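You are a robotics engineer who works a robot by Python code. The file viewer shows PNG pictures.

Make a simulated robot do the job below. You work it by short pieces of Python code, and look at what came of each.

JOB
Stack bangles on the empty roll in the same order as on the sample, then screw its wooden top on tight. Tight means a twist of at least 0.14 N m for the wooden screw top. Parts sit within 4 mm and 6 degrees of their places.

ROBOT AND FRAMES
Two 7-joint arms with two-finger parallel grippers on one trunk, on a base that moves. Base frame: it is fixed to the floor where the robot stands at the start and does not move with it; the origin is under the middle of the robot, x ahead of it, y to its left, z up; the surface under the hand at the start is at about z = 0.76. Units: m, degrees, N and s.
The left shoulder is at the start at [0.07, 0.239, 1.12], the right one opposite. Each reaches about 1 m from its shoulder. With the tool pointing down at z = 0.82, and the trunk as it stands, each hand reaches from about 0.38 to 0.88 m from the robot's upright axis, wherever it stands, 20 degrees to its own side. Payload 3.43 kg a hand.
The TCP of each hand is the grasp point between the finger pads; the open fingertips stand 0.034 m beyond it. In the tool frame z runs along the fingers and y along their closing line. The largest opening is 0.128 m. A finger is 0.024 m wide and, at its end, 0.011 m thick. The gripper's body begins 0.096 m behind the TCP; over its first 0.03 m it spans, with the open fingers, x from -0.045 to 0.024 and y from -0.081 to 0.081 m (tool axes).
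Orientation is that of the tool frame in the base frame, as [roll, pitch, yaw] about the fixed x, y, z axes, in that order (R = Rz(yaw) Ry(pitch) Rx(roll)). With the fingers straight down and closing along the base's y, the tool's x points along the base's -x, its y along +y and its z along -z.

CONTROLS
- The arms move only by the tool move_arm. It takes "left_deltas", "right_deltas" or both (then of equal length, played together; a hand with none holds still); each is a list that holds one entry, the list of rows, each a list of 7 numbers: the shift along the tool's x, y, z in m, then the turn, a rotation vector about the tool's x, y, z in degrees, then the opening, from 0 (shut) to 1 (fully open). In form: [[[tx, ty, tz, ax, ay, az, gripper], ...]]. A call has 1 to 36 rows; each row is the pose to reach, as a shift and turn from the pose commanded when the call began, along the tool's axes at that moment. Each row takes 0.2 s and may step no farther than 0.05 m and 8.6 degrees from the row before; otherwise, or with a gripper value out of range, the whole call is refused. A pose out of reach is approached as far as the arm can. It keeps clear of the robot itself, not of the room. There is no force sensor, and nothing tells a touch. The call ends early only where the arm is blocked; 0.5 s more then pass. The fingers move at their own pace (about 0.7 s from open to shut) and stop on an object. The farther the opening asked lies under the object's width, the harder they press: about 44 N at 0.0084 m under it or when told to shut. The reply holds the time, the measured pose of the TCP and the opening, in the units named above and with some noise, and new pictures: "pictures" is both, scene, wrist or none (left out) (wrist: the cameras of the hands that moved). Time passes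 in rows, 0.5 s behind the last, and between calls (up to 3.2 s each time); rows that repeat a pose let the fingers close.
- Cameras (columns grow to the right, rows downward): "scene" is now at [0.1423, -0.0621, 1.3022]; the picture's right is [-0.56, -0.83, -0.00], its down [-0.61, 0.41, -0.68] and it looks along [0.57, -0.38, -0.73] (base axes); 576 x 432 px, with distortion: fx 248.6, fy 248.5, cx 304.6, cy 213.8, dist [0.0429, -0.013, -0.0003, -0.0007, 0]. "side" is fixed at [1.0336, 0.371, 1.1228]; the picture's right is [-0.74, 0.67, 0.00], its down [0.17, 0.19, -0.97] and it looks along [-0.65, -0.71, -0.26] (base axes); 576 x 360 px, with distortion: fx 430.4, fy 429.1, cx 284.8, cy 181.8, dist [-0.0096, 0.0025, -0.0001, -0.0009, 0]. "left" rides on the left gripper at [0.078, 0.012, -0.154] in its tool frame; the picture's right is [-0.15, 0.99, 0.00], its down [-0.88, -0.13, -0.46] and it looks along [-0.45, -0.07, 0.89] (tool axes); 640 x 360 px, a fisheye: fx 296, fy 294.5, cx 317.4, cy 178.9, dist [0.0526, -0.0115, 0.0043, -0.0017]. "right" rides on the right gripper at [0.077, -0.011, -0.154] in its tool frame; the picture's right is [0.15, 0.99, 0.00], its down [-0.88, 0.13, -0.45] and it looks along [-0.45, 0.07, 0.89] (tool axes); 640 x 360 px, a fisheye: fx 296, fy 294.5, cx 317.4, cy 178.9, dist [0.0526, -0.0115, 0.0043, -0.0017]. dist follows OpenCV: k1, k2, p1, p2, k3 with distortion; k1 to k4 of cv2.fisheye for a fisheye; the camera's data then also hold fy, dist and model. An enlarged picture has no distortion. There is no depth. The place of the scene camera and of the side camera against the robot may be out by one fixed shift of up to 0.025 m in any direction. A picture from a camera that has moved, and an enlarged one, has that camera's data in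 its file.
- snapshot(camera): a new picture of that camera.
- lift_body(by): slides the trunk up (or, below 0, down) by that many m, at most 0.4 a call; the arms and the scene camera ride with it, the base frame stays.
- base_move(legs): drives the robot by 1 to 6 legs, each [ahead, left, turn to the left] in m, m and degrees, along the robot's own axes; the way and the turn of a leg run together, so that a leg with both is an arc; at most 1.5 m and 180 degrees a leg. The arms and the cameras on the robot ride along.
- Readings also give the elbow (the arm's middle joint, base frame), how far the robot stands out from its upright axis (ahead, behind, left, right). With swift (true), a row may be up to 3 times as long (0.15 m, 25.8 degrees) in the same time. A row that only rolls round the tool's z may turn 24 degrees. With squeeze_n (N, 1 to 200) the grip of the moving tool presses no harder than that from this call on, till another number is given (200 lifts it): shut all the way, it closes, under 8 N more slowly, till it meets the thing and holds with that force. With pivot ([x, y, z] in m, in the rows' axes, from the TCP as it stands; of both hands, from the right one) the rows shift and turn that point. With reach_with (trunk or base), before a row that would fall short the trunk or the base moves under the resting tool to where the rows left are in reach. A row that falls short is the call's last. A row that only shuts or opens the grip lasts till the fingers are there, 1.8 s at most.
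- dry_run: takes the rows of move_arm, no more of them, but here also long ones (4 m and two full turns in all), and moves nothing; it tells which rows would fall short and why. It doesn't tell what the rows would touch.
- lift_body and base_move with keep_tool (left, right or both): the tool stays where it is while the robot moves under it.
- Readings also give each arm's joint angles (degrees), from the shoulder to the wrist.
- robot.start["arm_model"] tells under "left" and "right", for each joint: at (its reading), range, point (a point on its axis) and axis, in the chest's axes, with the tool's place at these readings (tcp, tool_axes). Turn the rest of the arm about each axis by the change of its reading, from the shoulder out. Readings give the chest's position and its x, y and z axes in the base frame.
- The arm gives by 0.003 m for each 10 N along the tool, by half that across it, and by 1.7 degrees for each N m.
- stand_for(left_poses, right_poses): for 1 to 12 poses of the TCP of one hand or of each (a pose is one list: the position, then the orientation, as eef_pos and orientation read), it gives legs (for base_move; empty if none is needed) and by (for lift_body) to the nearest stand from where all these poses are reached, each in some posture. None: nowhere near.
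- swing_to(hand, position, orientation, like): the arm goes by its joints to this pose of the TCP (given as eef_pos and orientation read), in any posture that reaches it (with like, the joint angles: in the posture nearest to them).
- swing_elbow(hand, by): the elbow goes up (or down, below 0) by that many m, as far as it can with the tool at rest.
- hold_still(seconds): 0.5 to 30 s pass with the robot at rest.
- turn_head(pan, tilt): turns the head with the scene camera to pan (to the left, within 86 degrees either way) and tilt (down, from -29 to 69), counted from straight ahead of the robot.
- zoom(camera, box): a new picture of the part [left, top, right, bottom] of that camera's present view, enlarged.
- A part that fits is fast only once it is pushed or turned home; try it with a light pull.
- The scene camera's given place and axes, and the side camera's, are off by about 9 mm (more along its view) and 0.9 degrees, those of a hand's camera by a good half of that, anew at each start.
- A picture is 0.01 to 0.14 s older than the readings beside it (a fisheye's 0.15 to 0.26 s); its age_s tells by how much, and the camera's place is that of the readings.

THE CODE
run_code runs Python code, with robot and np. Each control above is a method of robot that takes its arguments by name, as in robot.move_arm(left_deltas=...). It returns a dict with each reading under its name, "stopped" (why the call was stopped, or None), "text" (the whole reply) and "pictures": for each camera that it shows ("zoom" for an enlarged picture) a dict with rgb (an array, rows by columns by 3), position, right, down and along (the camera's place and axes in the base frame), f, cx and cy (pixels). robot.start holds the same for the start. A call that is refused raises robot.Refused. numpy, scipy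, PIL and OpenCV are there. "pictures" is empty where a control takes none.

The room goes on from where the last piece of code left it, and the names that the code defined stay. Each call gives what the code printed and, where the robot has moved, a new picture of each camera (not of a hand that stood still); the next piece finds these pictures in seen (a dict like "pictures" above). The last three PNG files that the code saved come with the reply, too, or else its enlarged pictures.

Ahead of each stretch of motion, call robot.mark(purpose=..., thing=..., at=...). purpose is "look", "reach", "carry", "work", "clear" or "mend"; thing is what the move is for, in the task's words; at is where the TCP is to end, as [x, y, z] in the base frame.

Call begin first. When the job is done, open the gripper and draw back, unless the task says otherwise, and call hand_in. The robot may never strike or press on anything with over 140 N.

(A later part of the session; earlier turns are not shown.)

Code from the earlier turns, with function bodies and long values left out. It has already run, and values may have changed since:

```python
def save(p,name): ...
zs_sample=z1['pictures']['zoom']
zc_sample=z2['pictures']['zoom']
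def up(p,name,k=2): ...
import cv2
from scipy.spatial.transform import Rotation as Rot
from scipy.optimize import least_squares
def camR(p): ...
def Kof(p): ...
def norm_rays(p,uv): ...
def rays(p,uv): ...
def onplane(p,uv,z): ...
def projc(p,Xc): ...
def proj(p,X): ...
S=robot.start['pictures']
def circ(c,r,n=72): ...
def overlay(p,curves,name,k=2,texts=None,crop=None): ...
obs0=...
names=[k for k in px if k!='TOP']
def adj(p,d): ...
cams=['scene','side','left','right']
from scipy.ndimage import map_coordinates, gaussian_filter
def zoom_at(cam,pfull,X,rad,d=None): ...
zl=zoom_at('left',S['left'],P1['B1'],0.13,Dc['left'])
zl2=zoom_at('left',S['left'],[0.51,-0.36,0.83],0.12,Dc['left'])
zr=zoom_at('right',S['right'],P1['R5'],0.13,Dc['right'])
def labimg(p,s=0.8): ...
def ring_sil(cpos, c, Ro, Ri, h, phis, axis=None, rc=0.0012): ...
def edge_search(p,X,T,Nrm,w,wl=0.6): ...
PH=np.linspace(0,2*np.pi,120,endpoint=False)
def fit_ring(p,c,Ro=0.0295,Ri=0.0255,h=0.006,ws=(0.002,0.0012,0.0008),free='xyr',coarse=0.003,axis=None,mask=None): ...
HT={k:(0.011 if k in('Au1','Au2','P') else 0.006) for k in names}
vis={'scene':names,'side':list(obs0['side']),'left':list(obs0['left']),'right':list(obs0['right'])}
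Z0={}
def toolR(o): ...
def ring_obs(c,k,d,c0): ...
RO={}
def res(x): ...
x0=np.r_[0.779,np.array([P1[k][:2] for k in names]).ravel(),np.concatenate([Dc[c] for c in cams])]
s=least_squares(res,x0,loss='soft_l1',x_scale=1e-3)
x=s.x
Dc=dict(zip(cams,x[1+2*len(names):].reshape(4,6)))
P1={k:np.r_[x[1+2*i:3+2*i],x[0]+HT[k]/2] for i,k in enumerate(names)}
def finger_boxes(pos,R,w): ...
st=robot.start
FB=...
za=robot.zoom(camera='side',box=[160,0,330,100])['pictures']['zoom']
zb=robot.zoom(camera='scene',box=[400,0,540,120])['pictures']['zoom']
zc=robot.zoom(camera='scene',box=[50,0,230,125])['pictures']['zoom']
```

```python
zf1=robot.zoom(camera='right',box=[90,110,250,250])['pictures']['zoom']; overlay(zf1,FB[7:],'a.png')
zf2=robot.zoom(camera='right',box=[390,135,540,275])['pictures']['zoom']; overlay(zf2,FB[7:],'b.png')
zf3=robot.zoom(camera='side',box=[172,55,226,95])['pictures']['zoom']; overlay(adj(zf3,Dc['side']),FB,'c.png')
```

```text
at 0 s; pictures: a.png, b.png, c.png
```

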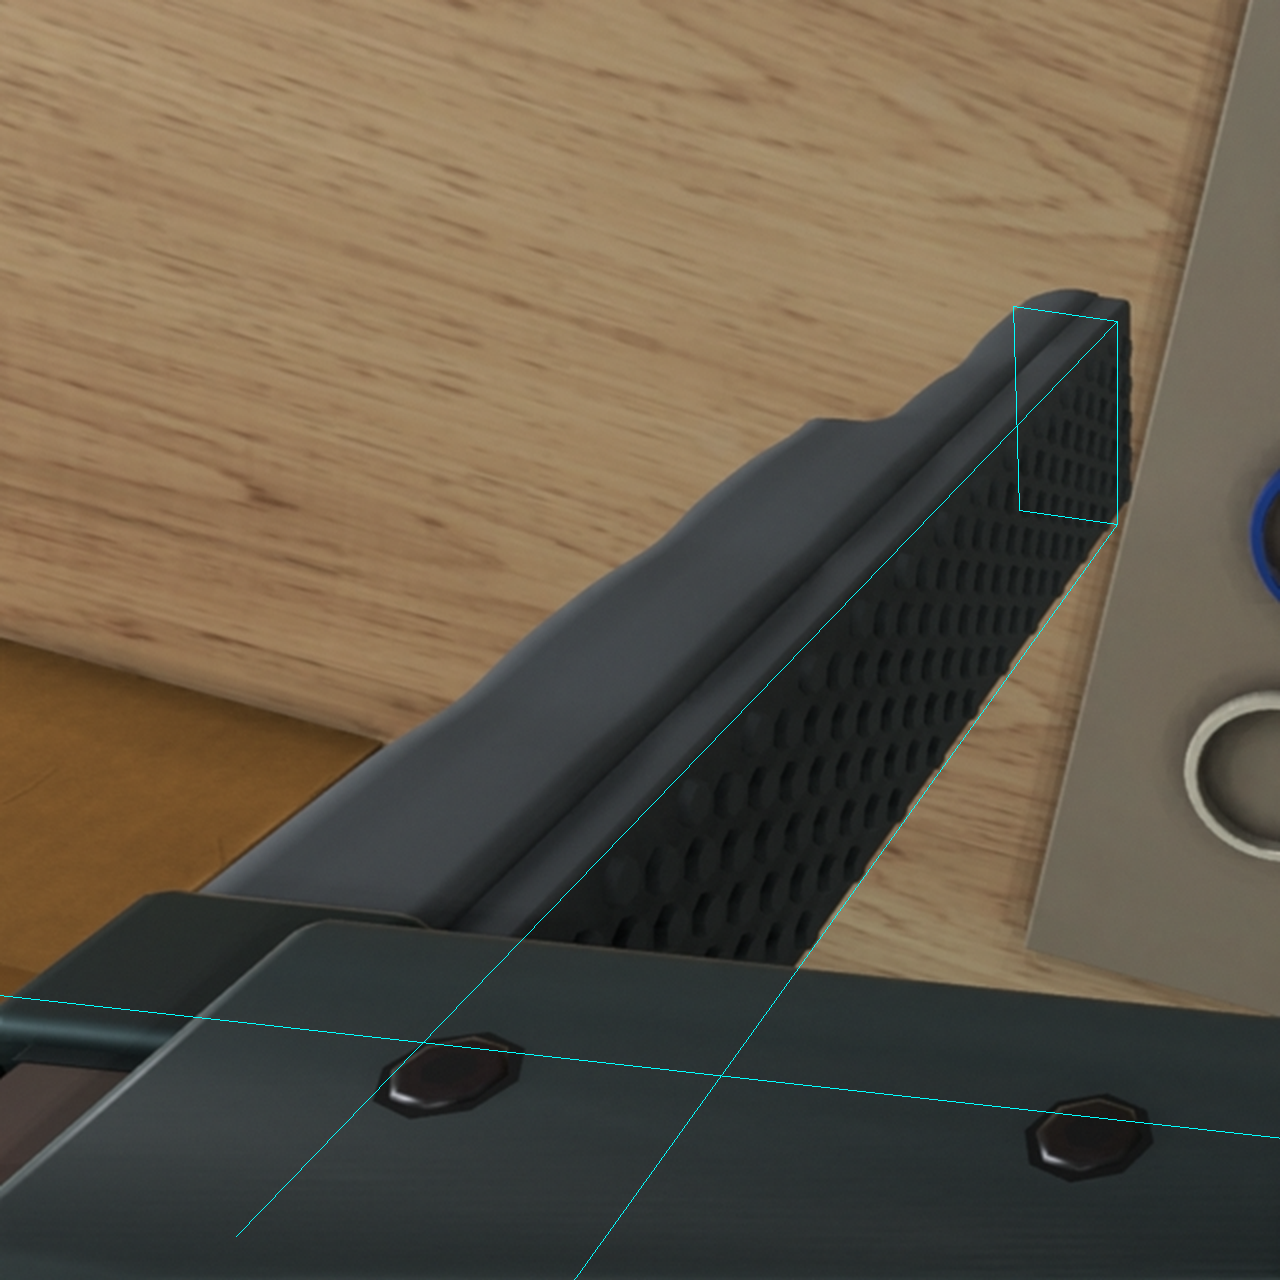

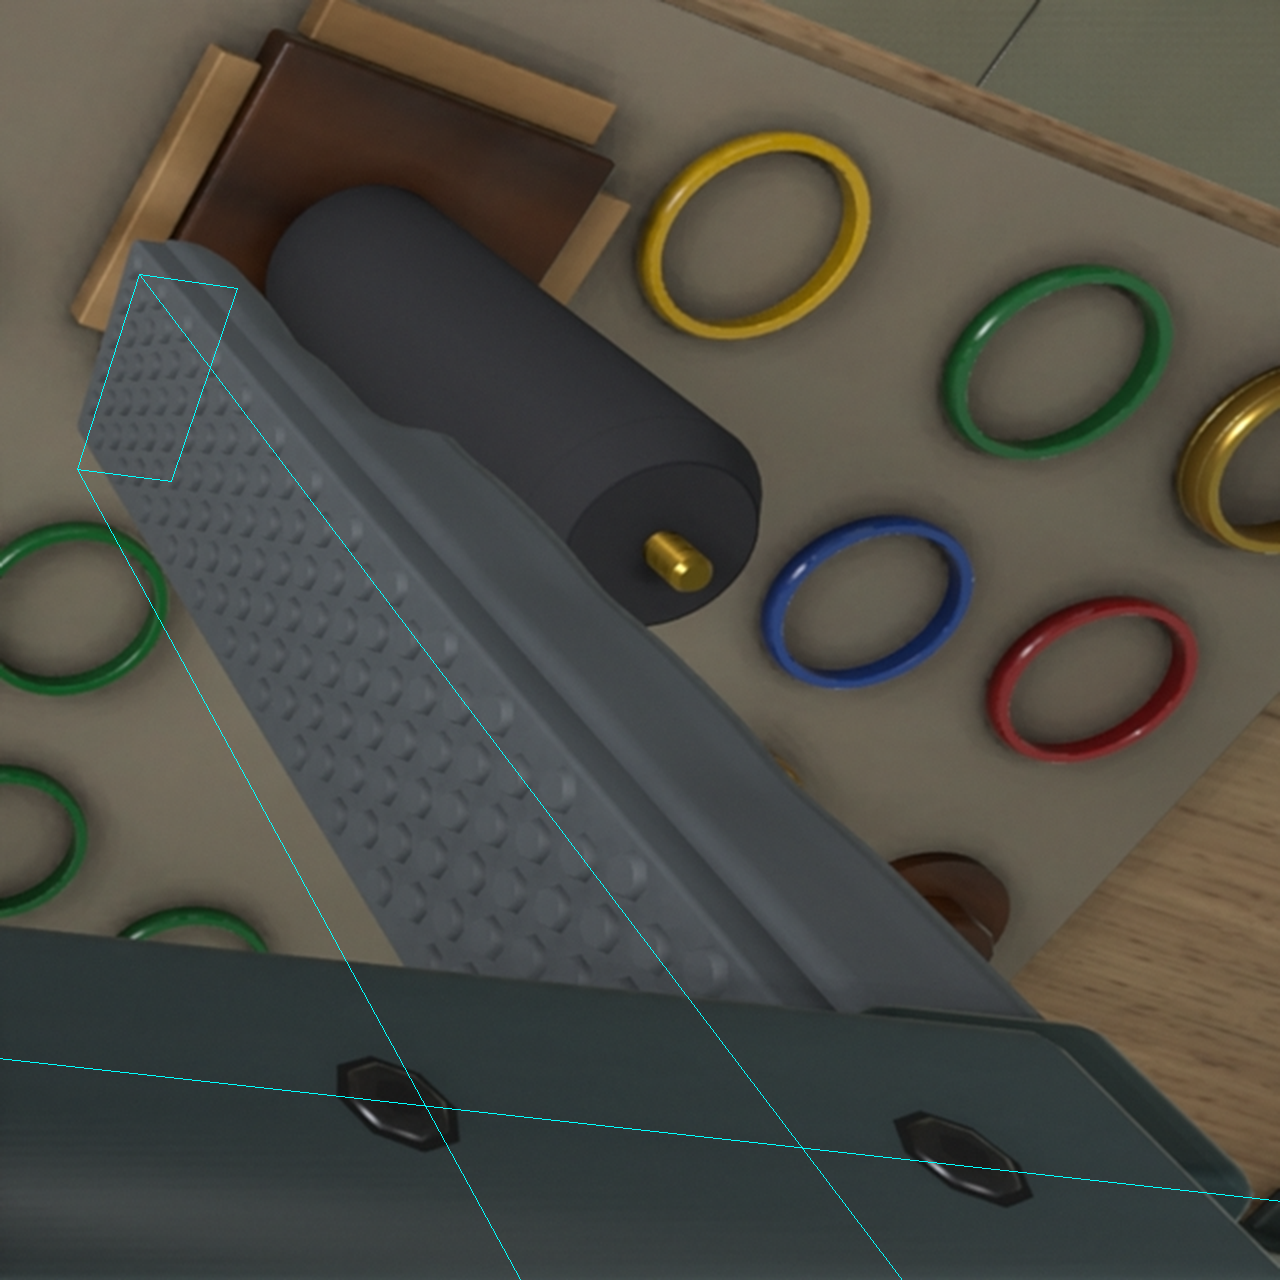

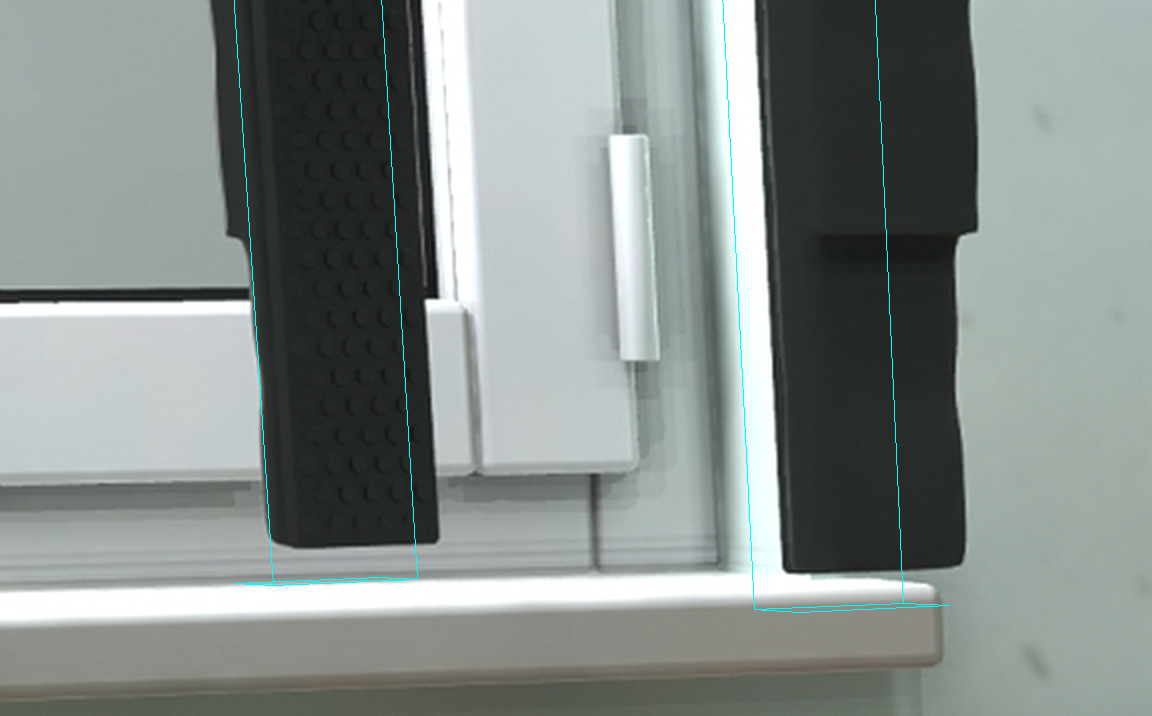

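```python
def h2(uv): return (np.array(uv,float)+.5)/2-.5
TR=(np.array(st['right_eef_pos']),toolR(st['right_orientation'])); TL=(np.array(st['left_eef_pos']),toolR(st['left_orientation']))
def tip(T,sx,sy,w=0.128): return T[0]+T[1]@np.array([sx*.012,sy*w/2,.034])
FO=[('right',zf1,tip(TR,1,-1),(1131,300)),('right',zf1,tip(TR,-1,-1),(1132,499)),('right',zf2,tip(TR,1,1),(134,240)),('right',zf2,tip(TR,-1,1),(77,427)),
('side',zf3,tip(TR,-1,-1),(295,548)),('side',zf3,tip(TR,1,-1),(439,542)),('side',zf3,tip(TR,-1,1),(784,572)),
('side',za,tip(TL,-1,-1),(527,465)),('side',za,tip(TL,1,-1),(612,465)),('side',za,tip(TL,-1,1),(938,461)),
('scene',zb,tip(TR,-1,-1),(514,669)),('scene',zb,tip(TR,1,-1),(584,696)),('scene',zc,tip(TL,1,1),(463,739)),('scene',zc,tip(TL,-1,-1),(984,585)),('scene',zc,tip(TL,1,-1),(1015,620))]
def res2(x):
    D=dict(zip(cams,x[1+2*len(names):].reshape(4,6))); r=list(res(x))
    for c,p,X,uv in FO:
        q=adj(p,D[c]); r+=list((proj(q,X)[0]-h2(uv))/q['f']*np.linalg.norm(X-q['position'])/0.0007)
    return np.array(r)
s=least_squares(res2,x,loss='soft_l1',x_scale=1e-3); x=s.x
print('zmat',x[0],'rms',np.sqrt(np.mean(s.fun**2))); print(s.fun[-30:].round(1))
Dc=dict(zip(cams,x[1+2*len(names):].reshape(4,6)))
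for c in cams: print(c,(Dc[c][:3]*1000).round(1),np.degrees(Dc[c][3:]).round(2),np.round(np.sqrt(np.mean([s.fun[2*i:2*i+2]**2 for i,(cc,k) in enumerate(RO) if cc==c])),2))
P1={k:np.r_[x[1+2*i:3+2*i],x[0]+HT[k]/2] for i,k in enumerate(names)}; zmat=x[0]
def triang(L):
    A=np.zeros((3,3)); b=np.zeros(3)
    for p,uv in L:
        d=rays(p,[uv])[0]; M=np.eye(3)-np.outer(d,d); A+=M; b+=M@np.array(p['position'])
    X=np.linalg.solve(A,b)
    return X,[float(np.linalg.norm(np.cross(rays(p,[uv])[0],X-p['position'])).round(4)) for p,uv in L]
stud,e=triang([(adj(zl2,Dc['left']),h2((320,684))),(adj(zf2,Dc['right']),h2((691,572))),(adj(zc_sample,Dc['scene']),(105,353))]); print('stud top',stud.round(4),e)
samp,e=triang([(adj(zs_sample,Dc['side']),(272,43)),(adj(zc_sample,Dc['scene']),(311,57))]); print('sample top',samp.round(4),e)
cn,e=triang([(adj(zl2,Dc['left']),h2((1015,452))),(adj(zf2,Dc['right']),h2((612,161)))]); print('stand corner',cn.round(4),e)
print('knob top', onplane(adj(zl,Dc['left']),[h2((1057,1213))],zmat+0.02))
for k,v in P1.items(): print(k,v.round(4), round(np.linalg.norm(v[:2]-stud[:2]),3), round(np.linalg.norm(v[:2]-samp[:2]),3))
```

```text
zmat 0.7735388521530742 rms 0.8956146652957727
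[ 0.4 -0.2  0.1  0.1 -0.7  0.2 -1.1  1.3  0.5 -0.6  0.5 -0.4 -2.1 -1.3
  0.5  0.6  1.   0.4 -1.9 -0.1 -0.4 -0.8  1.1  0.1  0.1 -0.2 -0.1  3.5
 -0.8  1.6]
scene [  2.    8.9 -20.1] [-0.71  0.44  1.06] 0.58
side [-16.8   9.8 -18.9] [-0.18 -0.31  0.28] 1.61
left [ 1.  -0.5 -7.7] [ 0.22 -0.36  0.6 ] 0.39
right [ 3.1 -1.5  6.1] [ 0.43  0.57 -0.2 ] 0.51
stud top [ 0.5051 -0.3502  0.9458] [0.0003, 0.0005, 0.0007]
sample top [ 0.6529 -0.5933  0.9549] [0.0001, 0.0001]
stand corner [ 0.467  -0.2932  0.7853] [0.0004, 0.0004]
knob top [[ 0.70739844 -0.07966951  0.79353885]]
W1 [ 0.774  -0.1061  0.7765] 0.363 0.502
W2 [ 0.7299 -0.5099  0.7765] 0.276 0.114
W3 [ 0.6557 -0.6815  0.7765] 0.364 0.088
W4 [ 0.49   -0.6473  0.7765] 0.297 0.172
G1 [ 0.7631 -0.3168  0.7765] 0.26 0.298
G2 [ 0.7157 -0.3946  0.7765] 0.215 0.208
G3 [ 0.6264 -0.3946  0.7765] 0.129 0.2
G4 [ 0.5086 -0.1376  0.7765] 0.213 0.478
R1 [ 0.6086 -0.0719  0.7765] 0.297 0.523
R2 [ 0.5742 -0.2376  0.7765] 0.132 0.364
R3 [ 0.607  -0.4984  0.7765] 0.18 0.105
R4 [ 0.5241 -0.4813  0.7765] 0.132 0.171
R5 [ 0.507  -0.5643  0.7765] 0.214 0.149
R6 [ 0.4072 -0.6302  0.7765] 0.297 0.248
Y1 [ 0.4844 -0.2402  0.7765] 0.112 0.391
Y2 [ 0.4241 -0.5471  0.7765] 0.213 0.233
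Au1 [ 0.5257 -0.0548  0.779 ] 0.296 0.553
Au2 [ 0.6742 -0.1718  0.779 ] 0.246 0.422
P [ 0.7571 -0.189   0.779 ] 0.299 0.418
B1 [ 0.5912 -0.1549  0.7765] 0.213 0.443
B2 [ 0.5729 -0.6644  0.7765] 0.321 0.107
K [ 0.657  -0.2548  0.7765] 0.179 0.339
at 0 s; pictures: none, as the robot has not moved
```

```python
R0=np.diag([-1.,1,-1])
def Ryaw(psi): return Rot.from_euler('z',psi,degrees=True).as_matrix()@R0
CMD={'right':[np.array(st['right_eef_pos']),toolR(st['right_orientation']),1.0],'left':[np.array(st['left_eef_pos']),toolR(st['left_orientation']),1.0]}
def to_rows(hand,poses):
    p0,Rc,_=CMD[hand]
    return [[*(Rc.T@(np.array(p)-p0)),*np.degrees(Rot.from_matrix(Rc.T@R).as_rotvec()),float(g)] for p,R,g in poses]
def dense(pts,rad):
    pts=[np.array(p,float) for p in pts]; out=[pts[0]]
    def line(a,b):
        n=max(2,int(np.linalg.norm(b-a)/0.001)); return list(a+(b-a)*np.linspace(0,1,n+1)[1:,None])
    for i in range(1,len(pts)-1):
        a,b,c=pts[i-1:i+2]; r=rad[i-1]; r1,r2=(r,r) if np.isscalar(r) else r
        la,lc=np.linalg.norm(b-out[-1]),np.linalg.norm(c-b)
        s=b+(out[-1]-b)/la*min(r1,la*0.999); e=b+(c-b)/lc*min(r2,lc*(0.999 if i==len(pts)-2 else 0.5))
        out+=line(out[-1],s); t=np.linspace(0,1,80)[1:,None]; out+=list((1-t)**2*s+2*t*(1-t)*b+t**2*e)
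    out+=line(out[-1],pts[-1]); return np.array(out)
def sstep(u): u=np.clip(u,0,1); return u*u*(3-2*u)
def plan(pts,rad,Ra,Rb,ga,gb,rwin=(0,1),gwin=(0,1),vmax=0.235,acc=0.4,vlim=None,n=None):
    D=dense(pts,rad); ds=np.linalg.norm(np.diff(D,axis=0),axis=1); s=np.r_[0,np.cumsum(ds)]; L=s[-1]
    rv=Rot.from_matrix(Ra.T@Rb).as_rotvec(); u=sstep((s/L-rwin[0])/(rwin[1]-rwin[0]))
    v=np.full(len(s),vmax); dth=np.abs(np.gradient(u,s+np.arange(len(s))*1e-12))*np.degrees(np.linalg.norm(rv))
    v=np.minimum(v,41/np.maximum(dth,1e-6))
    if vlim is not None: v=np.minimum(v,vlim(D,s,L))
    v[0]=v[-1]=0.015
    for i in range(1,len(v)): v[i]=min(v[i],np.sqrt(v[i-1]**2+2*acc*ds[i-1]))
    for i in range(len(v)-2,-1,-1): v[i]=min(v[i],np.sqrt(v[i+1]**2+2*acc*0.7*ds[i]))
    t=np.r_[0,np.cumsum(ds/((v[1:]+v[:-1])/2))]; N=n or max(1,int(np.ceil(t[-1]/0.2)))
    ss=np.interp(np.arange(1,N+1)/N*t[-1],t,s); out=[]
    for q in ss:
        p=np.array([np.interp(q,s,D[:,j]) for j in range(3)])
        out.append((p,Ra@Rot.from_rotvec(rv*sstep((q/L-rwin[0])/(rwin[1]-rwin[0]))).as_matrix(),ga+(gb-ga)*sstep((q/L-gwin[0])/(gwin[1]-gwin[0]))))
    return out
def handcloud(w):
    g=lambda a,b,n:np.linspace(a,b,n)
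    def box(x,y,z): return np.array(np.meshgrid(x,y,z)).reshape(3,-1).T
    yb=max(0.064,w/2+0.017)
    return {'body':box(g(-.045,.024,8),g(-yb,yb,14),g(-.096,-.15,6)),'cam':box(g(.055,.102,5),g(-.037,.015,5),g(-.132,-.18,4)),
            'fing':np.r_[box(g(-.012,.012,3),[w/2,w/2+.015],g(.034,-.096,14)),box(g(-.012,.012,3),[-w/2,-w/2-.015],g(.034,-.096,14))]}
def cyl_d(X,c,r,zt):
    dr=np.hypot(X[:,0]-c[0],X[:,1]-c[1])-r; dz=X[:,2]-zt
    return np.where((dr>0)&(dz>0),np.hypot(dr,dz),np.maximum(dr,dz))
def clearance(p,R,w,ring=False):
    H=handcloud(w); o={}
    if ring: H['ring']=circ([0,0,.034],0.0295,24)
    for k,X in H.items():
        X=X@R.T+p
        o[k]=(min(cyl_d(X,stud,0.0295,0.935).min(),cyl_d(X,stud,0.004,0.946).min()),min(cyl_d(X,samp,0.03,0.941).min(),cyl_d(X,samp,0.015,0.956).min()))
    return o
YAW={k:-10 for k in names}; YAW.update(G3=15,W2=-40,R3=-55,W3=92,Y1=-45,R2=-20,R4=10,R5=-10)
for k in names:
    if k in('B1','B2','K'): continue
    p=np.r_[P1[k][:2],zmat+0.0345]; c=clearance(p,Ryaw(YAW[k]),0.072)
    d=robot.dry_run(right_deltas=[to_rows('right',[(p+[0,0,.2],Ryaw(YAW[k]),.56),(p,Ryaw(YAW[k]),.56)])])
    print(k,{a:np.round(np.array(b)*1000).tolist() for a,b in c.items()},d['text'][:200])
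print(d.keys())
```

```text
W1 {'body': [269.0, 407.0], 'cam': [248.0, 434.0], 'fing': [287.0, 420.0]} right hand would fall short: row 1, 2 (row 1: joint 1, 2 at its end (1 is at the shoulder); short by 0.161 m and 2.0 degrees; another posture of the arm reaches the last pose; with reach_with the robo
W2 {'body': [221.0, 19.0], 'cam': [144.0, 61.0], 'fing': [234.0, 33.0]} right hand would fall short: row 2 (row 2: joint 1, 2 at its end (1 is at the shoulder); short by 0.067 m and 0.0 degrees; another posture of the arm reaches the last pose; with reach_with the robot l
W3 {'body': [271.0, 13.0], 'cam': [381.0, 113.0], 'fing': [307.0, 54.0]} right hand would fall short: row 2 (row 2: joint 1, 5 at its end (1 is at the shoulder); short by 0.051 m and 0.0 degrees; another posture of the arm reaches the last pose; with reach_with the robot l
W4 {'body': [202.0, 77.0], 'cam': [251.0, 186.0], 'fing': [216.0, 112.0]} every row is in reach
G1 {'body': [195.0, 200.0], 'cam': [122.0, 225.0], 'fing': [208.0, 215.0]} right hand would fall short: row 1, 2 (row 1: joint 1, 2 at its end (1 is at the shoulder); short by 0.032 m and 1.0 degrees; another posture of the arm reaches the last pose; with reach_with the robo
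G2 {'body': [162.0, 113.0], 'cam': [84.0, 142.0], 'fing': [176.0, 126.0]} right hand would fall short: row 2 (row 2: joint 1, 2 at its end (1 is at the shoulder); short by 0.045 m and 0.0 degrees; another posture of the arm reaches the last pose; with reach_with the robot l
G3 {'body': [53.0, 105.0], 'cam': [30.0, 134.0], 'fing': [67.0, 118.0]} every row is in reach
G4 {'body': [116.0, 371.0], 'cam': [165.0, 445.0], 'fing': [131.0, 397.0]} right hand would fall short: row 2 (row 2: joint 1, 2 at its end (1 is at the shoulder); short by 0.11 m and 0.0 degrees; another posture of the arm reaches the last pose; with reach_with the robot lo
R1 {'body': [200.0, 421.0], 'cam': [226.0, 476.0], 'fing': [215.0, 441.0]} right hand would fall short: row 1, 2 (row 1: the arm would meet the other arm; short by 0.136 m and 3.0 degrees; another posture of the arm reaches the last pose; with reach_with the robot looks for 
R2 {'body': [36.0, 256.0], 'cam': [67.0, 339.0], 'fing': [50.0, 285.0]} every row is in reach
R3 {'body': [126.0, 29.0], 'cam': [49.0, 129.0], 'fing': [142.0, 64.0]} every row is in reach
R4 {'body': [39.0, 63.0], 'cam': [102.0, 158.0], 'fing': [52.0, 96.0]} every row is in reach
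R5 {'body': [118.0, 74.0], 'cam': [167.0, 174.0], 'fing': [132.0, 111.0]} every row is in reach
R6 {'body': [199.0, 161.0], 'cam': [267.0, 268.0], 'fing': [215.0, 195.0]} every row is in reach
Y1 {'body': [18.0, 301.0], 'cam': [120.0, 404.0], 'fing': [52.0, 336.0]} every row is in reach
Y2 {'body': [114.0, 158.0], 'cam': [188.0, 258.0], 'fing': [131.0, 193.0]} every row is in reach
Au1 {'body': [201.0, 447.0], 'cam': [242.0, 515.0], 'fing': [215.0, 472.0]} right hand would fall short: row 1, 2 (row 1: joint 1, 2 at its end (1 is at the shoulder); short by 0.071 m and 1.0 degrees; another posture of the arm reaches the last pose; with reach_with the robo
Au2 {'body': [150.0, 325.0], 'cam': [142.0, 367.0], 'fing': [168.0, 340.0]} right hand would fall short: row 1, 2 (row 1: joint 1, 2 at its end (1 is at the shoulder); short by 0.044 m and 1.0 degrees; another posture of the arm reaches the last pose; with reach_with the robo
P {'body': [211.0, 322.0], 'cam': [174.0, 350.0], 'fing': [228.0, 336.0]} right hand would fall short: row 1, 2 (row 1: joint 1, 2 at its end (1 is at the shoulder); short by 0.092 m and 2.0 degrees; another posture of the arm reaches the last pose; with reach_with the robo
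dict_keys(['stopped', 'text', 'right hand would fall short', 'pictures'])
at 0 s; pictures: scene, side
```

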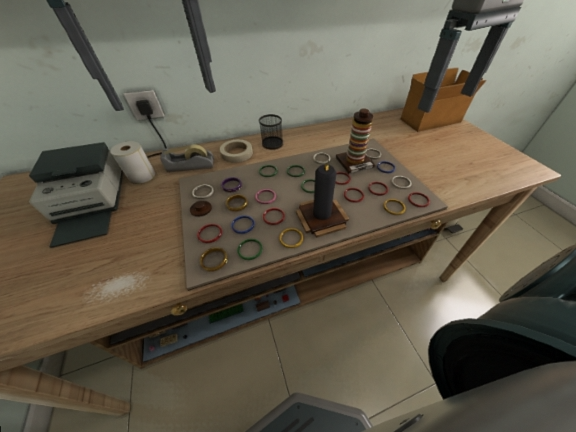

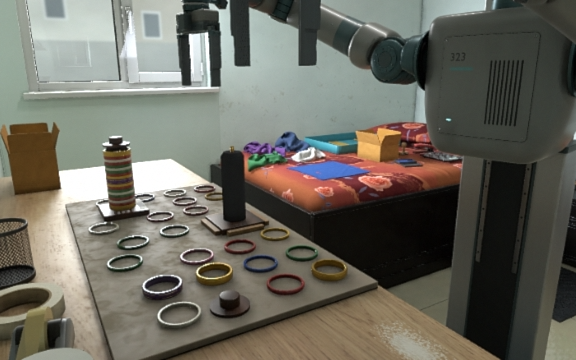

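```python
AM=st['arm_model']
CH=(np.array(st['chest position']),np.array(st['chest axes']).T)
print(CH)
def fk(hand,q,ch=None):
    ch=ch or CH; m=AM[hand]; R=np.eye(3); t=np.zeros(3); pts=[]
    for i in range(7):
        a=np.array(m['axis'][i]); a/=np.linalg.norm(a); p=np.array(m['point'][i]); pts.append(R@p+t)
        Ri=Rot.from_rotvec(a*np.radians(q[i]-m['at'][i])).as_matrix(); t=R@(p-Ri@p)+t; R=R@Ri
    P=R@np.array(m['tcp'])+t; Rt=R@np.array(m['tool_axes']).T
    return ch[1]@P+ch[0], ch[1]@Rt, np.array(pts)@ch[1].T+ch[0]
print(fk('right',AM['right']['at'])[:2]); print(fk('left',AM['left']['at'])[:2])
RG=np.array(AM['right']['range'])
def ik(hand,p,R,q0,ez=None,w=0.0):
    def f(q):
        P,Rt,pts=fk(hand,q); r=list((P-p)*100)+list(Rot.from_matrix(R.T@Rt).as_rotvec()*30)
        if ez is not None: r.append((pts[3][2]-ez)*3)
        return np.r_[r,(q-q0)*0.0005]
    s=least_squares(f,np.clip(q0,RG[:,0]+.1,RG[:,1]-.1),bounds=(RG[:,0],RG[:,1])); return s.x,np.linalg.norm(s.fun[:6])
qg=np.array([95,35,-70,70,90,-100,0.])
for k in ['Au2','Au1','W1','P','G4','Y1','W2','W3','R6','Y2','roll']:
    for dz in (0,0.2):
        p=np.r_[(P1[k] if k!='roll' else stud)[:2],zmat+0.0345+dz]
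        q,e=ik('right',p,Ryaw(YAW.get(k,-10)),qg,ez=1.17); print(k,dz,q.round(0),round(e,3),fk('right',q)[2][3].round(2))
print(d['text'])
print(robot.dry_run(right_deltas=[to_rows('right',[(np.r_[P1['W1'][:2],1.0],Ryaw(-10),.56),(np.r_[P1['W1'][:2],0.808],Ryaw(-10),.56)])])['text'])
```

```text
(array([ 0.0026, -0.0033,  1.1199]), array([[ 1.    ,  0.    ,  0.0035],
       [ 0.    ,  1.    , -0.0025],
       [-0.0035,  0.0025,  1.    ]]))
(array([ 0.4225328 , -0.586752  ,  1.09777125]), array([[-1.00002135e+00,  1.86000000e-04,  2.60000000e-03],
       [ 1.15250000e-04,  1.00001000e+00, -1.50000000e-03],
       [-2.59975000e-03, -1.50070000e-03, -1.00003135e+00]]))
(array([ 0.60759485, -0.09106775,  1.1446636 ]), array([[-1.00002065, -0.0014133 ,  0.0024    ],
       [-0.00138525,  1.0000095 , -0.0013    ],
       [-0.0024035 , -0.0012951 , -1.00003015]]))
Au2 0 [  99.   26. -118.   84.  102.  -67.   64.] 0.0 [ 0.46 -0.4   1.17]
Au2 0.2 [  97.   29.  -82.   82.   94. -102.   64.] 0.0 [ 0.46 -0.42  1.17]
Au1 0 [  99.   21. -114.  110.   91.  -68.   97.] 0.0 [ 0.48 -0.37  1.17]
Au1 0.2 [  96.   23.  -78.  108.  100. -102.   96.] 0.0 [ 0.47 -0.38  1.17]
W1 0 [  99.    5. -135.   50.  129.  -65.   42.] 0.0 [ 0.5  -0.25  1.17]
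W1 0.2 [  96.   10.  -78.   47.   86. -103.   47.] 0.0 [ 0.49 -0.28  1.17]
P 0 [  99.   17. -127.   61.  117.  -66.   45.] 0.0 [ 0.48 -0.34  1.17]
P 0.2 [  96.   21.  -81.   58.   89. -103.   48.] 0.0 [ 0.48 -0.36  1.17]
G4 0 [ 100.   32. -115.  118.   88.  -68.   94.] 0.0 [ 0.44 -0.44  1.17]
G4 0.2 [  97.   35.  -78.  116.  102. -102.   93.] 0.0 [ 0.43 -0.46  1.17]
Y1 0 [ 102.   47. -119.  124.   85.  -69.  121.] 0.0 [ 0.38 -0.54  1.17]
Y1 0.2 [  98.   50.  -79.  122.  104. -101.  119.] 0.0 [ 0.36 -0.55  1.17]
W2 0 [ 102.   38. -140.   52.  127.  -65.   41.] 0.0 [ 0.42 -0.49  1.17]
W2 0.2 [  98.   43.  -83.   49.   86. -103.   45.] 0.0 [ 0.4  -0.51  1.17]
W3 0 [ 102.   49. -147.   42.  134.  -67. -112.] 0.002 [ 0.36 -0.55  1.15]
W3 0.2 [  99.   53.  -82.   38.   82. -104. -107.] 0.0 [ 0.35 -0.56  1.17]
R6 0 [  5.  98. -25. 105.  93. -68.  23.] 0.0 [ 0.09 -0.67  1.17]
R6 0.2 [  27.   96.  -13.  103.   99. -102.   22.] 0.0 [ 0.08 -0.67  1.17]
Y2 0 [ 132.   87. -147.  114.   86.  -76.   37.] 0.005 [ 0.12 -0.67  1.13]
Y2 0.2 [ 156.   85. -141.  112.  101. -102.   36.] 0.001 [ 0.12 -0.66  1.17]
roll 0 [ 106.   59. -124.  118.   88.  -68.   67.] 0.0 [ 0.31 -0.59  1.17]
roll 0.2 [ 102.   62.  -85.  116.  102. -102.   66.] 0.0 [ 0.29 -0.6   1.17]
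right hand would fall short: row 1, 2 (row 1: joint 1, 2 at its end (1 is at the shoulder); short by 0.092 m and 2.0 degrees; another posture of the arm reaches the last pose; with reach_with the robot looks for a place from which the rows are in reach)
right hand would fall short: row 1, 2 (row 1: joint 1, 2 at its end (1 is at the shoulder); short by 0.161 m and 2.0 degrees; another posture of the arm reaches the last pose; with reach_with the robot looks for a place from which the rows are in reach)
at 0 s; pictures: scene, side
```

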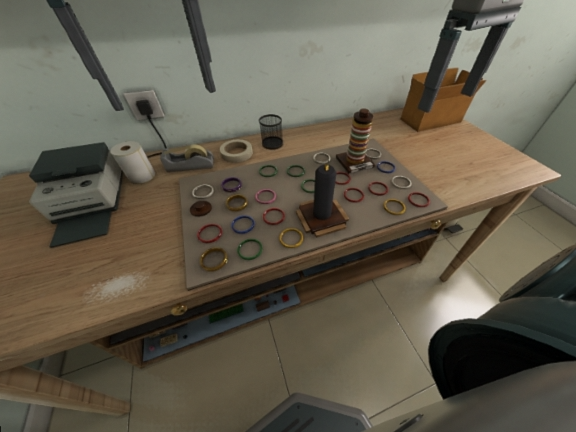

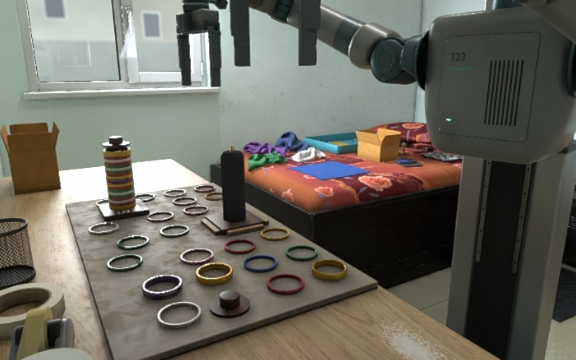

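```python
CH0=CH
for lift in (0,0.06,0.12):
    CH=(CH0[0]+[0,0,lift],CH0[1]); print('lift',lift)
    for k in ['W1','W2','W3','R6','Y2','W4','roll']:
        for dz in (0,0.2):
            p=np.r_[(P1[k] if k!='roll' else stud)[:2],zmat+0.0345+dz]; ok=[]
            for ez in (1.0,1.04,1.08,1.12,1.16,1.2):
                q,e=ik('right',p,Ryaw(YAW.get(k,-10)),np.array([70,50,-70,70,90,-90,0.]),ez=ez)
                if e<0.02 and abs(fk('right',q)[2][3][2]-ez)<0.005 and q[1]<85 and np.min(np.minimum(q-RG[:,0],RG[:,1]-q))>4: ok.append((ez,q.round(0)))
            print(' ',k,dz,[o[0] for o in ok], ok[len(ok)//2][1] if ok else None)
CH=CH0
q0=np.array(AM['right']['at']); q1,e=ik('right',np.r_[P1['Au2'][:2],1.03],Ryaw(-10),qg,ez=1.17)
for t in np.linspace(0,1,9):
    P,Rt,pts=fk('right',q0+(q1-q0)*t); print(round(t,2),P.round(3),Rt[:,2].round(2),pts[3].round(2))
```

```text
lift 0
  W1 0 [1.0, 1.04, 1.08, 1.12, 1.16] [ 85.  11. -92.  50.  88. -84.  49.]
  W1 0.2 [1.16, 1.2] [101.  10. -93.  47.  98. -97.  47.]
  W2 0 [1.0, 1.04, 1.08, 1.12, 1.16] [ 83.  45. -88.  52.  88. -84.  47.]
  W2 0.2 [1.16, 1.2] [ 105.   43. -100.   49.   98.  -97.   45.]
  W3 0 [1.0, 1.04, 1.08, 1.12] [  81.   55.  -86.   42.   89.  -84. -105.]
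  W3 0.2 [1.16, 1.2] [ 108.   53. -107.   38.   99.  -97. -108.]
  R6 0 [] None
  R6 0.2 [] None
  Y2 0 [1.0, 1.04] [  3.  79.  -6. 114.  79. -92.  35.]
  Y2 0.2 [] None
  W4 0 [1.0, 1.04, 1.08, 1.12] [ 56.  81. -62.  90.  85. -84.  18.]
  W4 0.2 [1.16, 1.2] [ 144.   78. -136.   88.  100.  -97.   17.]
  roll 0 [1.0, 1.04, 1.08, 1.12, 1.16, 1.2] [  92.   62. -105.  118.   84.  -78.   66.]
  roll 0.2 [1.12, 1.16, 1.2] [  99.   62.  -80.  116.  101. -103.   66.]
lift 0.06
  W1 0 [1.0, 1.04, 1.08, 1.12, 1.16] [ 76.   9. -80.  46.  75. -85.  46.]
  W1 0.2 [1.16, 1.2] [ 92.  11. -82.  51.  86. -98.  49.]
  W2 0 [1.0, 1.04, 1.08, 1.12, 1.16] [ 71.  42. -71.  48.  75. -85.  44.]
  W2 0.2 [1.16, 1.2] [ 93.  45. -83.  52.  86. -98.  47.]
  W3 0 [1.04, 1.08, 1.12, 1.16] [  78.   52.  -93.   37.   96.  -77. -108.]
  W3 0.2 [1.16, 1.2] [  93.   55.  -83.   43.   84.  -98. -105.]
  R6 0 [] None
  R6 0.2 [] None
  Y2 0 [1.0, 1.04, 1.08, 1.12] [  3.  77. -14. 112.  74. -85.  34.]
  Y2 0.2 [] None
  W4 0 [1.0, 1.04, 1.08, 1.12, 1.16, 1.2] [ 49.  79. -62.  87.  83. -78.  17.]
  W4 0.2 [1.16, 1.2] [104.  82. -96.  90.  92. -98.  18.]
  roll 0 [1.0, 1.04, 1.08, 1.12, 1.16, 1.2] [ 75.  62. -93. 115.  76. -78.  65.]
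  roll 0.2 [1.16, 1.2] [ 94.  63. -85. 118.  96. -97.  66.]
lift 0.12
  W1 0 [1.08, 1.12, 1.16, 1.2] [  81.    5. -111.   39.  102.  -69.   43.]
  W1 0.2 [1.16, 1.2] [ 83.  11. -72.  52.  74. -99.  49.]
  W2 0 [1.04, 1.08, 1.12, 1.16, 1.2] [ 69.  39. -76.  41.  79. -78.  41.]
  W2 0.2 [1.16, 1.2] [ 81.  44. -67.  53.  75. -99.  47.]
  W3 0 [1.12, 1.16] [  77.   46. -113.   26.  116.  -68. -115.]
  W3 0.2 [1.16, 1.2] [  78.   54.  -59.   44.   70.  -99. -106.]
  R6 0 [1.0, 1.04, 1.08, 1.12, 1.16] [-11.  68.   4.  99.  68. -86.  17.]
  R6 0.2 [] None
  Y2 0 [1.0, 1.04, 1.08, 1.12, 1.16, 1.2] [  6.  75. -24. 108.  70. -79.  34.]
  Y2 0.2 [1.16, 1.2] [ 12.  84.  -6. 116.  87. -98.  36.]
  W4 0 [1.0, 1.04, 1.08, 1.12, 1.16, 1.2] [ 28.  72. -40.  83.  76. -78.  15.]
  W4 0.2 [1.16, 1.2] [ 51.  81. -43.  91.  84. -98.  18.]
  roll 0 [1.0, 1.04, 1.08, 1.12, 1.16, 1.2] [ 59.  60. -81. 111.  69. -79.  63.]
  roll 0.2 [1.16, 1.2] [ 77.  63. -73. 119.  88. -98.  65.]
0.0 [ 0.423 -0.587  1.098] [ 0. -0. -1.] [ 0.09 -0.63  1.29]
0.12 [ 0.416 -0.61   1.043] [ 0.03  0.15 -0.99] [ 0.08 -0.66  1.22]
0.25 [ 0.434 -0.599  0.984] [ 0.04  0.28 -0.96] [ 0.09 -0.67  1.14]
0.38 [ 0.474 -0.557  0.937] [ 0.02  0.39 -0.92] [ 0.14 -0.66  1.08]
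0.5 [ 0.526 -0.492  0.912] [-0.03  0.44 -0.9 ] [ 0.21 -0.64  1.04]
0.62 [ 0.579 -0.411  0.912] [-0.08  0.43 -0.9 ] [ 0.29 -0.6   1.03]
0.75 [ 0.623 -0.326  0.936] [-0.11  0.35 -0.93] [ 0.36 -0.55  1.05]
0.88 [ 0.655 -0.244  0.977] [-0.09  0.2  -0.98] [ 0.42 -0.48  1.1 ]
1.0 [ 0.674 -0.172  1.03 ] [-0.  0. -1.] [ 0.46 -0.41  1.17]
at 0 s; pictures: none, as the robot has not moved
```

```python
CH=(CH0[0]+[0,0,0.10],CH0[1])
for tgt in ([*P1['Au2'][:2],1.03],[*P1['Au2'][:2],1.05],[0.64,-0.23,1.03],[0.60,-0.28,1.04]):
  for ez in (1.17,1.21):
    q1,e=ik('right',np.array(tgt),Ryaw(-10),qg,ez=ez)
    T=[fk('right',q0+(q1-q0)*t) for t in np.linspace(0,1,21)]
    a,b=T[0][0],T[-1][0]; u=(b-a)/np.linalg.norm(b-a)
    print(np.round(tgt,3),ez,q1.round(0),'minz',round(min(t[0][2] for t in T),3),'dev',round(max(np.linalg.norm(np.cross(t[0]-a,u)) for t in T),3),'clr',round(min(min(min(v) for v in clearance(t[0],t[1],0.128).values()) for t in T),3))
CH=CH0
pl=plan([CMD['left'][0],[0.52,0.27,1.02]],[],CMD['left'][1],Ryaw(0),1,1)
print(len(pl),robot.dry_run(left_deltas=[to_rows('left',pl)])['text'])
```

```text
[ 0.674 -0.172  1.03 ] 1.17 [  81.   28.  -67.   85.   80. -108.   64.] minz 0.957 dev 0.178 clr 0.035
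[ 0.674 -0.172  1.03 ] 1.21 [  88.   30.  -79.   85.   87. -100.   65.] minz 0.959 dev 0.174 clr 0.037
[ 0.674 -0.172  1.05 ] 1.17 [  81.   27.  -63.   85.   79. -111.   64.] minz 0.967 dev 0.179 clr 0.041
[ 0.674 -0.172  1.05 ] 1.21 [  87.   29.  -75.   85.   86. -103.   65.] minz 0.97 dev 0.174 clr 0.043
[ 0.64 -0.23  1.03] 1.17 [  80.   37.  -67.   94.   83. -107.   64.] minz 0.975 dev 0.156 clr 0.03
[ 0.64 -0.23  1.03] 1.21 [  87.   39.  -79.   94.   89. -100.   65.] minz 0.976 dev 0.153 clr 0.034
[ 0.6  -0.28  1.04] 1.17 [  79.   45.  -64.  102.   86. -109.   65.] minz 0.997 dev 0.136 clr 0.039
[ 0.6  -0.28  1.04] 1.21 [  87.   47.  -77.  102.   90. -101.   65.] minz 0.997 dev 0.135 clr 0.042
12 every row is in reach
at 0 s; pictures: scene, side
```

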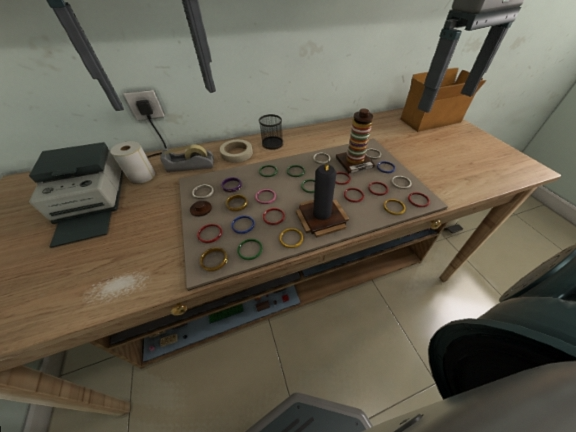

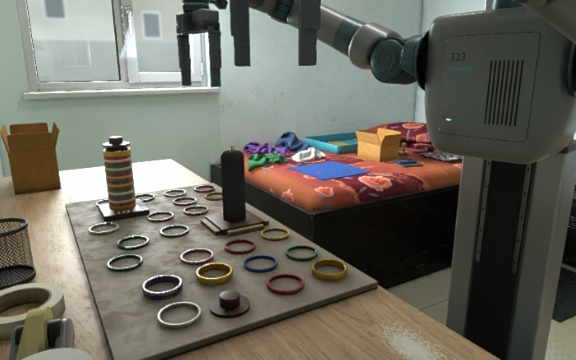

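```python
LOG=[]
def show(r,hand='right'):
    print('t',r.get('clock'),'stop',r.get('stopped'),'pos',r[hand+'_eef_pos'],'ori',r[hand+'_orientation'],'w',r[hand+'_grip_width'])
    print('   q',r[hand+'_joint angles'],'elbow',r[hand+'_elbow'],'chest',r['chest position'])
    e=np.array(r[hand+'_eef_pos'])-CMD[hand][0]; er=np.degrees(Rot.from_matrix(toolR(r[hand+'_orientation'])@CMD[hand][1].T).as_rotvec())
    print('   err mm',(e*1000).round(1),'deg',er.round(2))
def go(hand,poses,**kw):
    global last
    r=robot.move_arm(**{hand+'_deltas':[to_rows(hand,poses)]},**kw)
    CMD[hand]=[np.array(poses[-1][0]),poses[-1][1],poses[-1][2]]; last=r; LOG.append((hand,list(CMD[hand]),r)); show(r,hand)
    if r.get('stopped') or 'short' in r['text']: print('!!!',r['text'])
    return r
robot.mark(purpose='reach',thing='gold bangle',at=[0.428,-0.589,1.195])
r=robot.lift_body(by=0.10); print(r['text'])
CMD['left'][0]=CMD['left'][0]+[0,0,.1]; CMD['right'][0]=CMD['right'][0]+[0,0,.1]
robot.mark(purpose='clear',thing='left hand away from the bangles',at=[0.52,0.27,1.12])
r=go('left',plan([CMD['left'][0],[0.52,0.27,1.12]],[],CMD['left'][1],Ryaw(0),1,1)); print(r['text'])
```

```text
clock: 1.8
left_eef_pos: [0.6138, -0.0937, 1.2403]
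left_orientation: [179.9, -0.2, -180.0]
left_grip_width: 0.1281
left_joint angles: [103.7, -3.0, -67.6, 64.8, 93.8, -115.2, 71.4]
left_elbow: [0.4777, 0.187, 1.3344]
right_eef_pos: [0.4286, -0.5898, 1.1933]
right_orientation: [179.7, -0.1, 179.9]
right_grip_width: 0.128
right_joint angles: [3.9, 112.8, 5.9, 101.7, 114.4, -94.6, 13.1]
right_elbow: [0.0894, -0.6373, 1.391]
trunk travel left (down, up): [-0.7, 0.24]
robot x, y, heading: [-0.0019, -0.0027, 0.1]
stands out: [0.665, 0.299, 0.3, 0.714]
chest position: [0.0037, -0.003, 1.2201]
chest axes: [[1.0, 0.0, -0.0037], [0.0, 1.0, 0.0026], [0.0037, -0.0026, 1.0]]
head pan, tilt: [-33.8, 46.8]
t 5.7 stop None pos [0.52, 0.274, 1.1213] ori [-179.9, 0.3, -179.9] w 0.1281
   q [103.7, 52.7, -85.6, 116.0, 104.1, -99.7, 64.9] elbow [0.3468, 0.5626, 1.2943] chest [0.004, -0.001, 1.2226]
   err mm [0.  4.  1.3] deg [-0.1 -0.3  0.1]
clock: 5.7
left_eef_pos: [0.52, 0.274, 1.1213]
left_orientation: [-179.9, 0.3, -179.9]
left_grip_width: 0.1281
left_joint angles: [103.7, 52.7, -85.6, 116.0, 104.1, -99.7, 64.9]
left_elbow: [0.3468, 0.5626, 1.2943]
right_eef_pos: [0.4271, -0.5905, 1.1947]
right_orientation: [179.8, 0.0, 179.9]
right_grip_width: 0.128
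right_joint angles: [3.9, 112.6, 5.8, 101.5, 114.2, -94.5, 12.9]
right_elbow: [0.0899, -0.6351, 1.3905]
left joints allow a turn about the tool's z of: [240.0, -110.0]
trunk travel left (down, up): [-0.7, 0.24]
robot x, y, heading: [-0.0019, -0.0027, 0.1]
stands out: [0.572, 0.299, 0.632, 0.712]
chest position: [0.004, -0.001, 1.2226]
chest axes: [[1.0, 0.0, -0.0029], [0.0, 1.0, 0.0008], [0.0029, -0.0008, 1.0]]
head pan, tilt: [-33.8, 46.8]
at 6 s; pictures: scene, right, left, side
```

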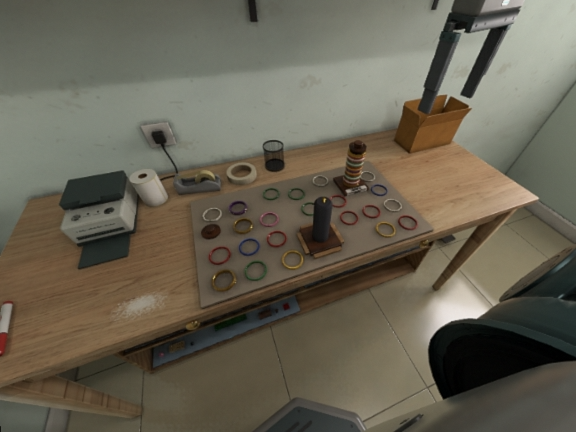

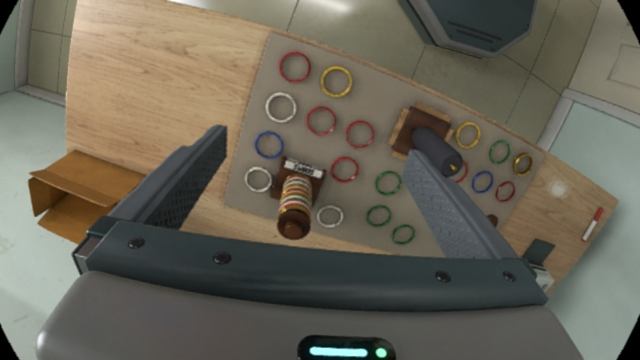

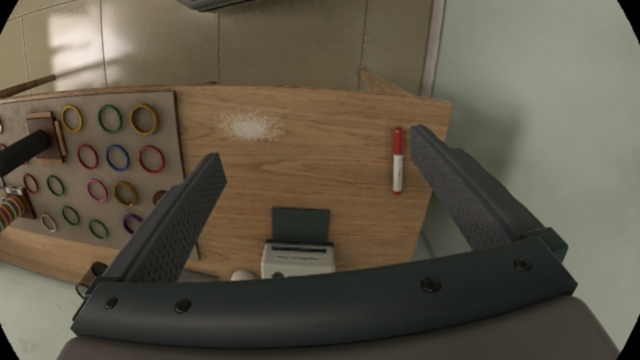

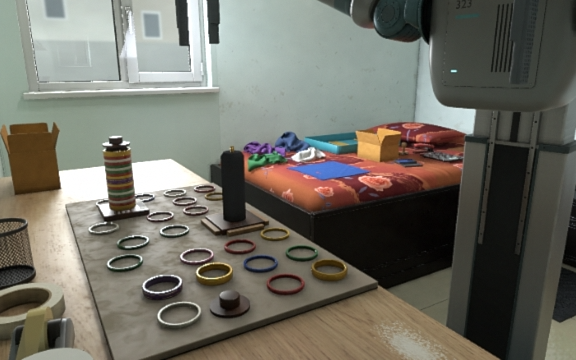

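```python
for i in range(4):
    r=robot.snapshot(camera='right'); p=r['pictures']['right']; print(list(r.keys()),p['position'],p['along'],p['age_s'])
print(r['text'])
for i in range(2):
    p=robot.zoom(camera='right',box=[250,50,400,200])['pictures']['zoom']; print(p['position'],p['along'])
print(seen['right']['position'],seen['right']['along'])
Rr=toolR(last['right_orientation']); print(Rr.T@(seen['right']['position']-last['right_eef_pos']), Rr.T@seen['right']['along'])
print(TR[1].T@(S['right']['position']-TR[0]), TR[1].T@S['right']['along'])
```

```text
['stopped', 'text', 'taken', 'pictures'] [ 0.35   -0.6008  1.3484] [ 0.4504  0.0683 -0.8902] 0.183
['stopped', 'text', 'taken', 'pictures'] [ 0.35   -0.6008  1.3484] [ 0.4504  0.0683 -0.8902] 0.183
['stopped', 'text', 'taken', 'pictures'] [ 0.35   -0.6008  1.3484] [ 0.4504  0.0683 -0.8902] 0.183
['stopped', 'text', 'taken', 'pictures'] [ 0.35   -0.6008  1.3484] [ 0.4504  0.0683 -0.8902] 0.183
taken
[ 0.35   -0.6008  1.3484] [ 0.4504  0.0683 -0.8902]
[ 0.35   -0.6008  1.3484] [ 0.4504  0.0683 -0.8902]
[ 0.35   -0.6008  1.3484] [ 0.4504  0.0683 -0.8902]
[ 0.07708191 -0.00989797 -0.15373549] [-0.45028011  0.06597819  0.89043573]
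[ 0.0777     -0.0111704  -0.15173992] [-0.4494      0.06559046  0.89093438]
at 6 s; pictures: 126_zoom.png, 127_zoom.png
```

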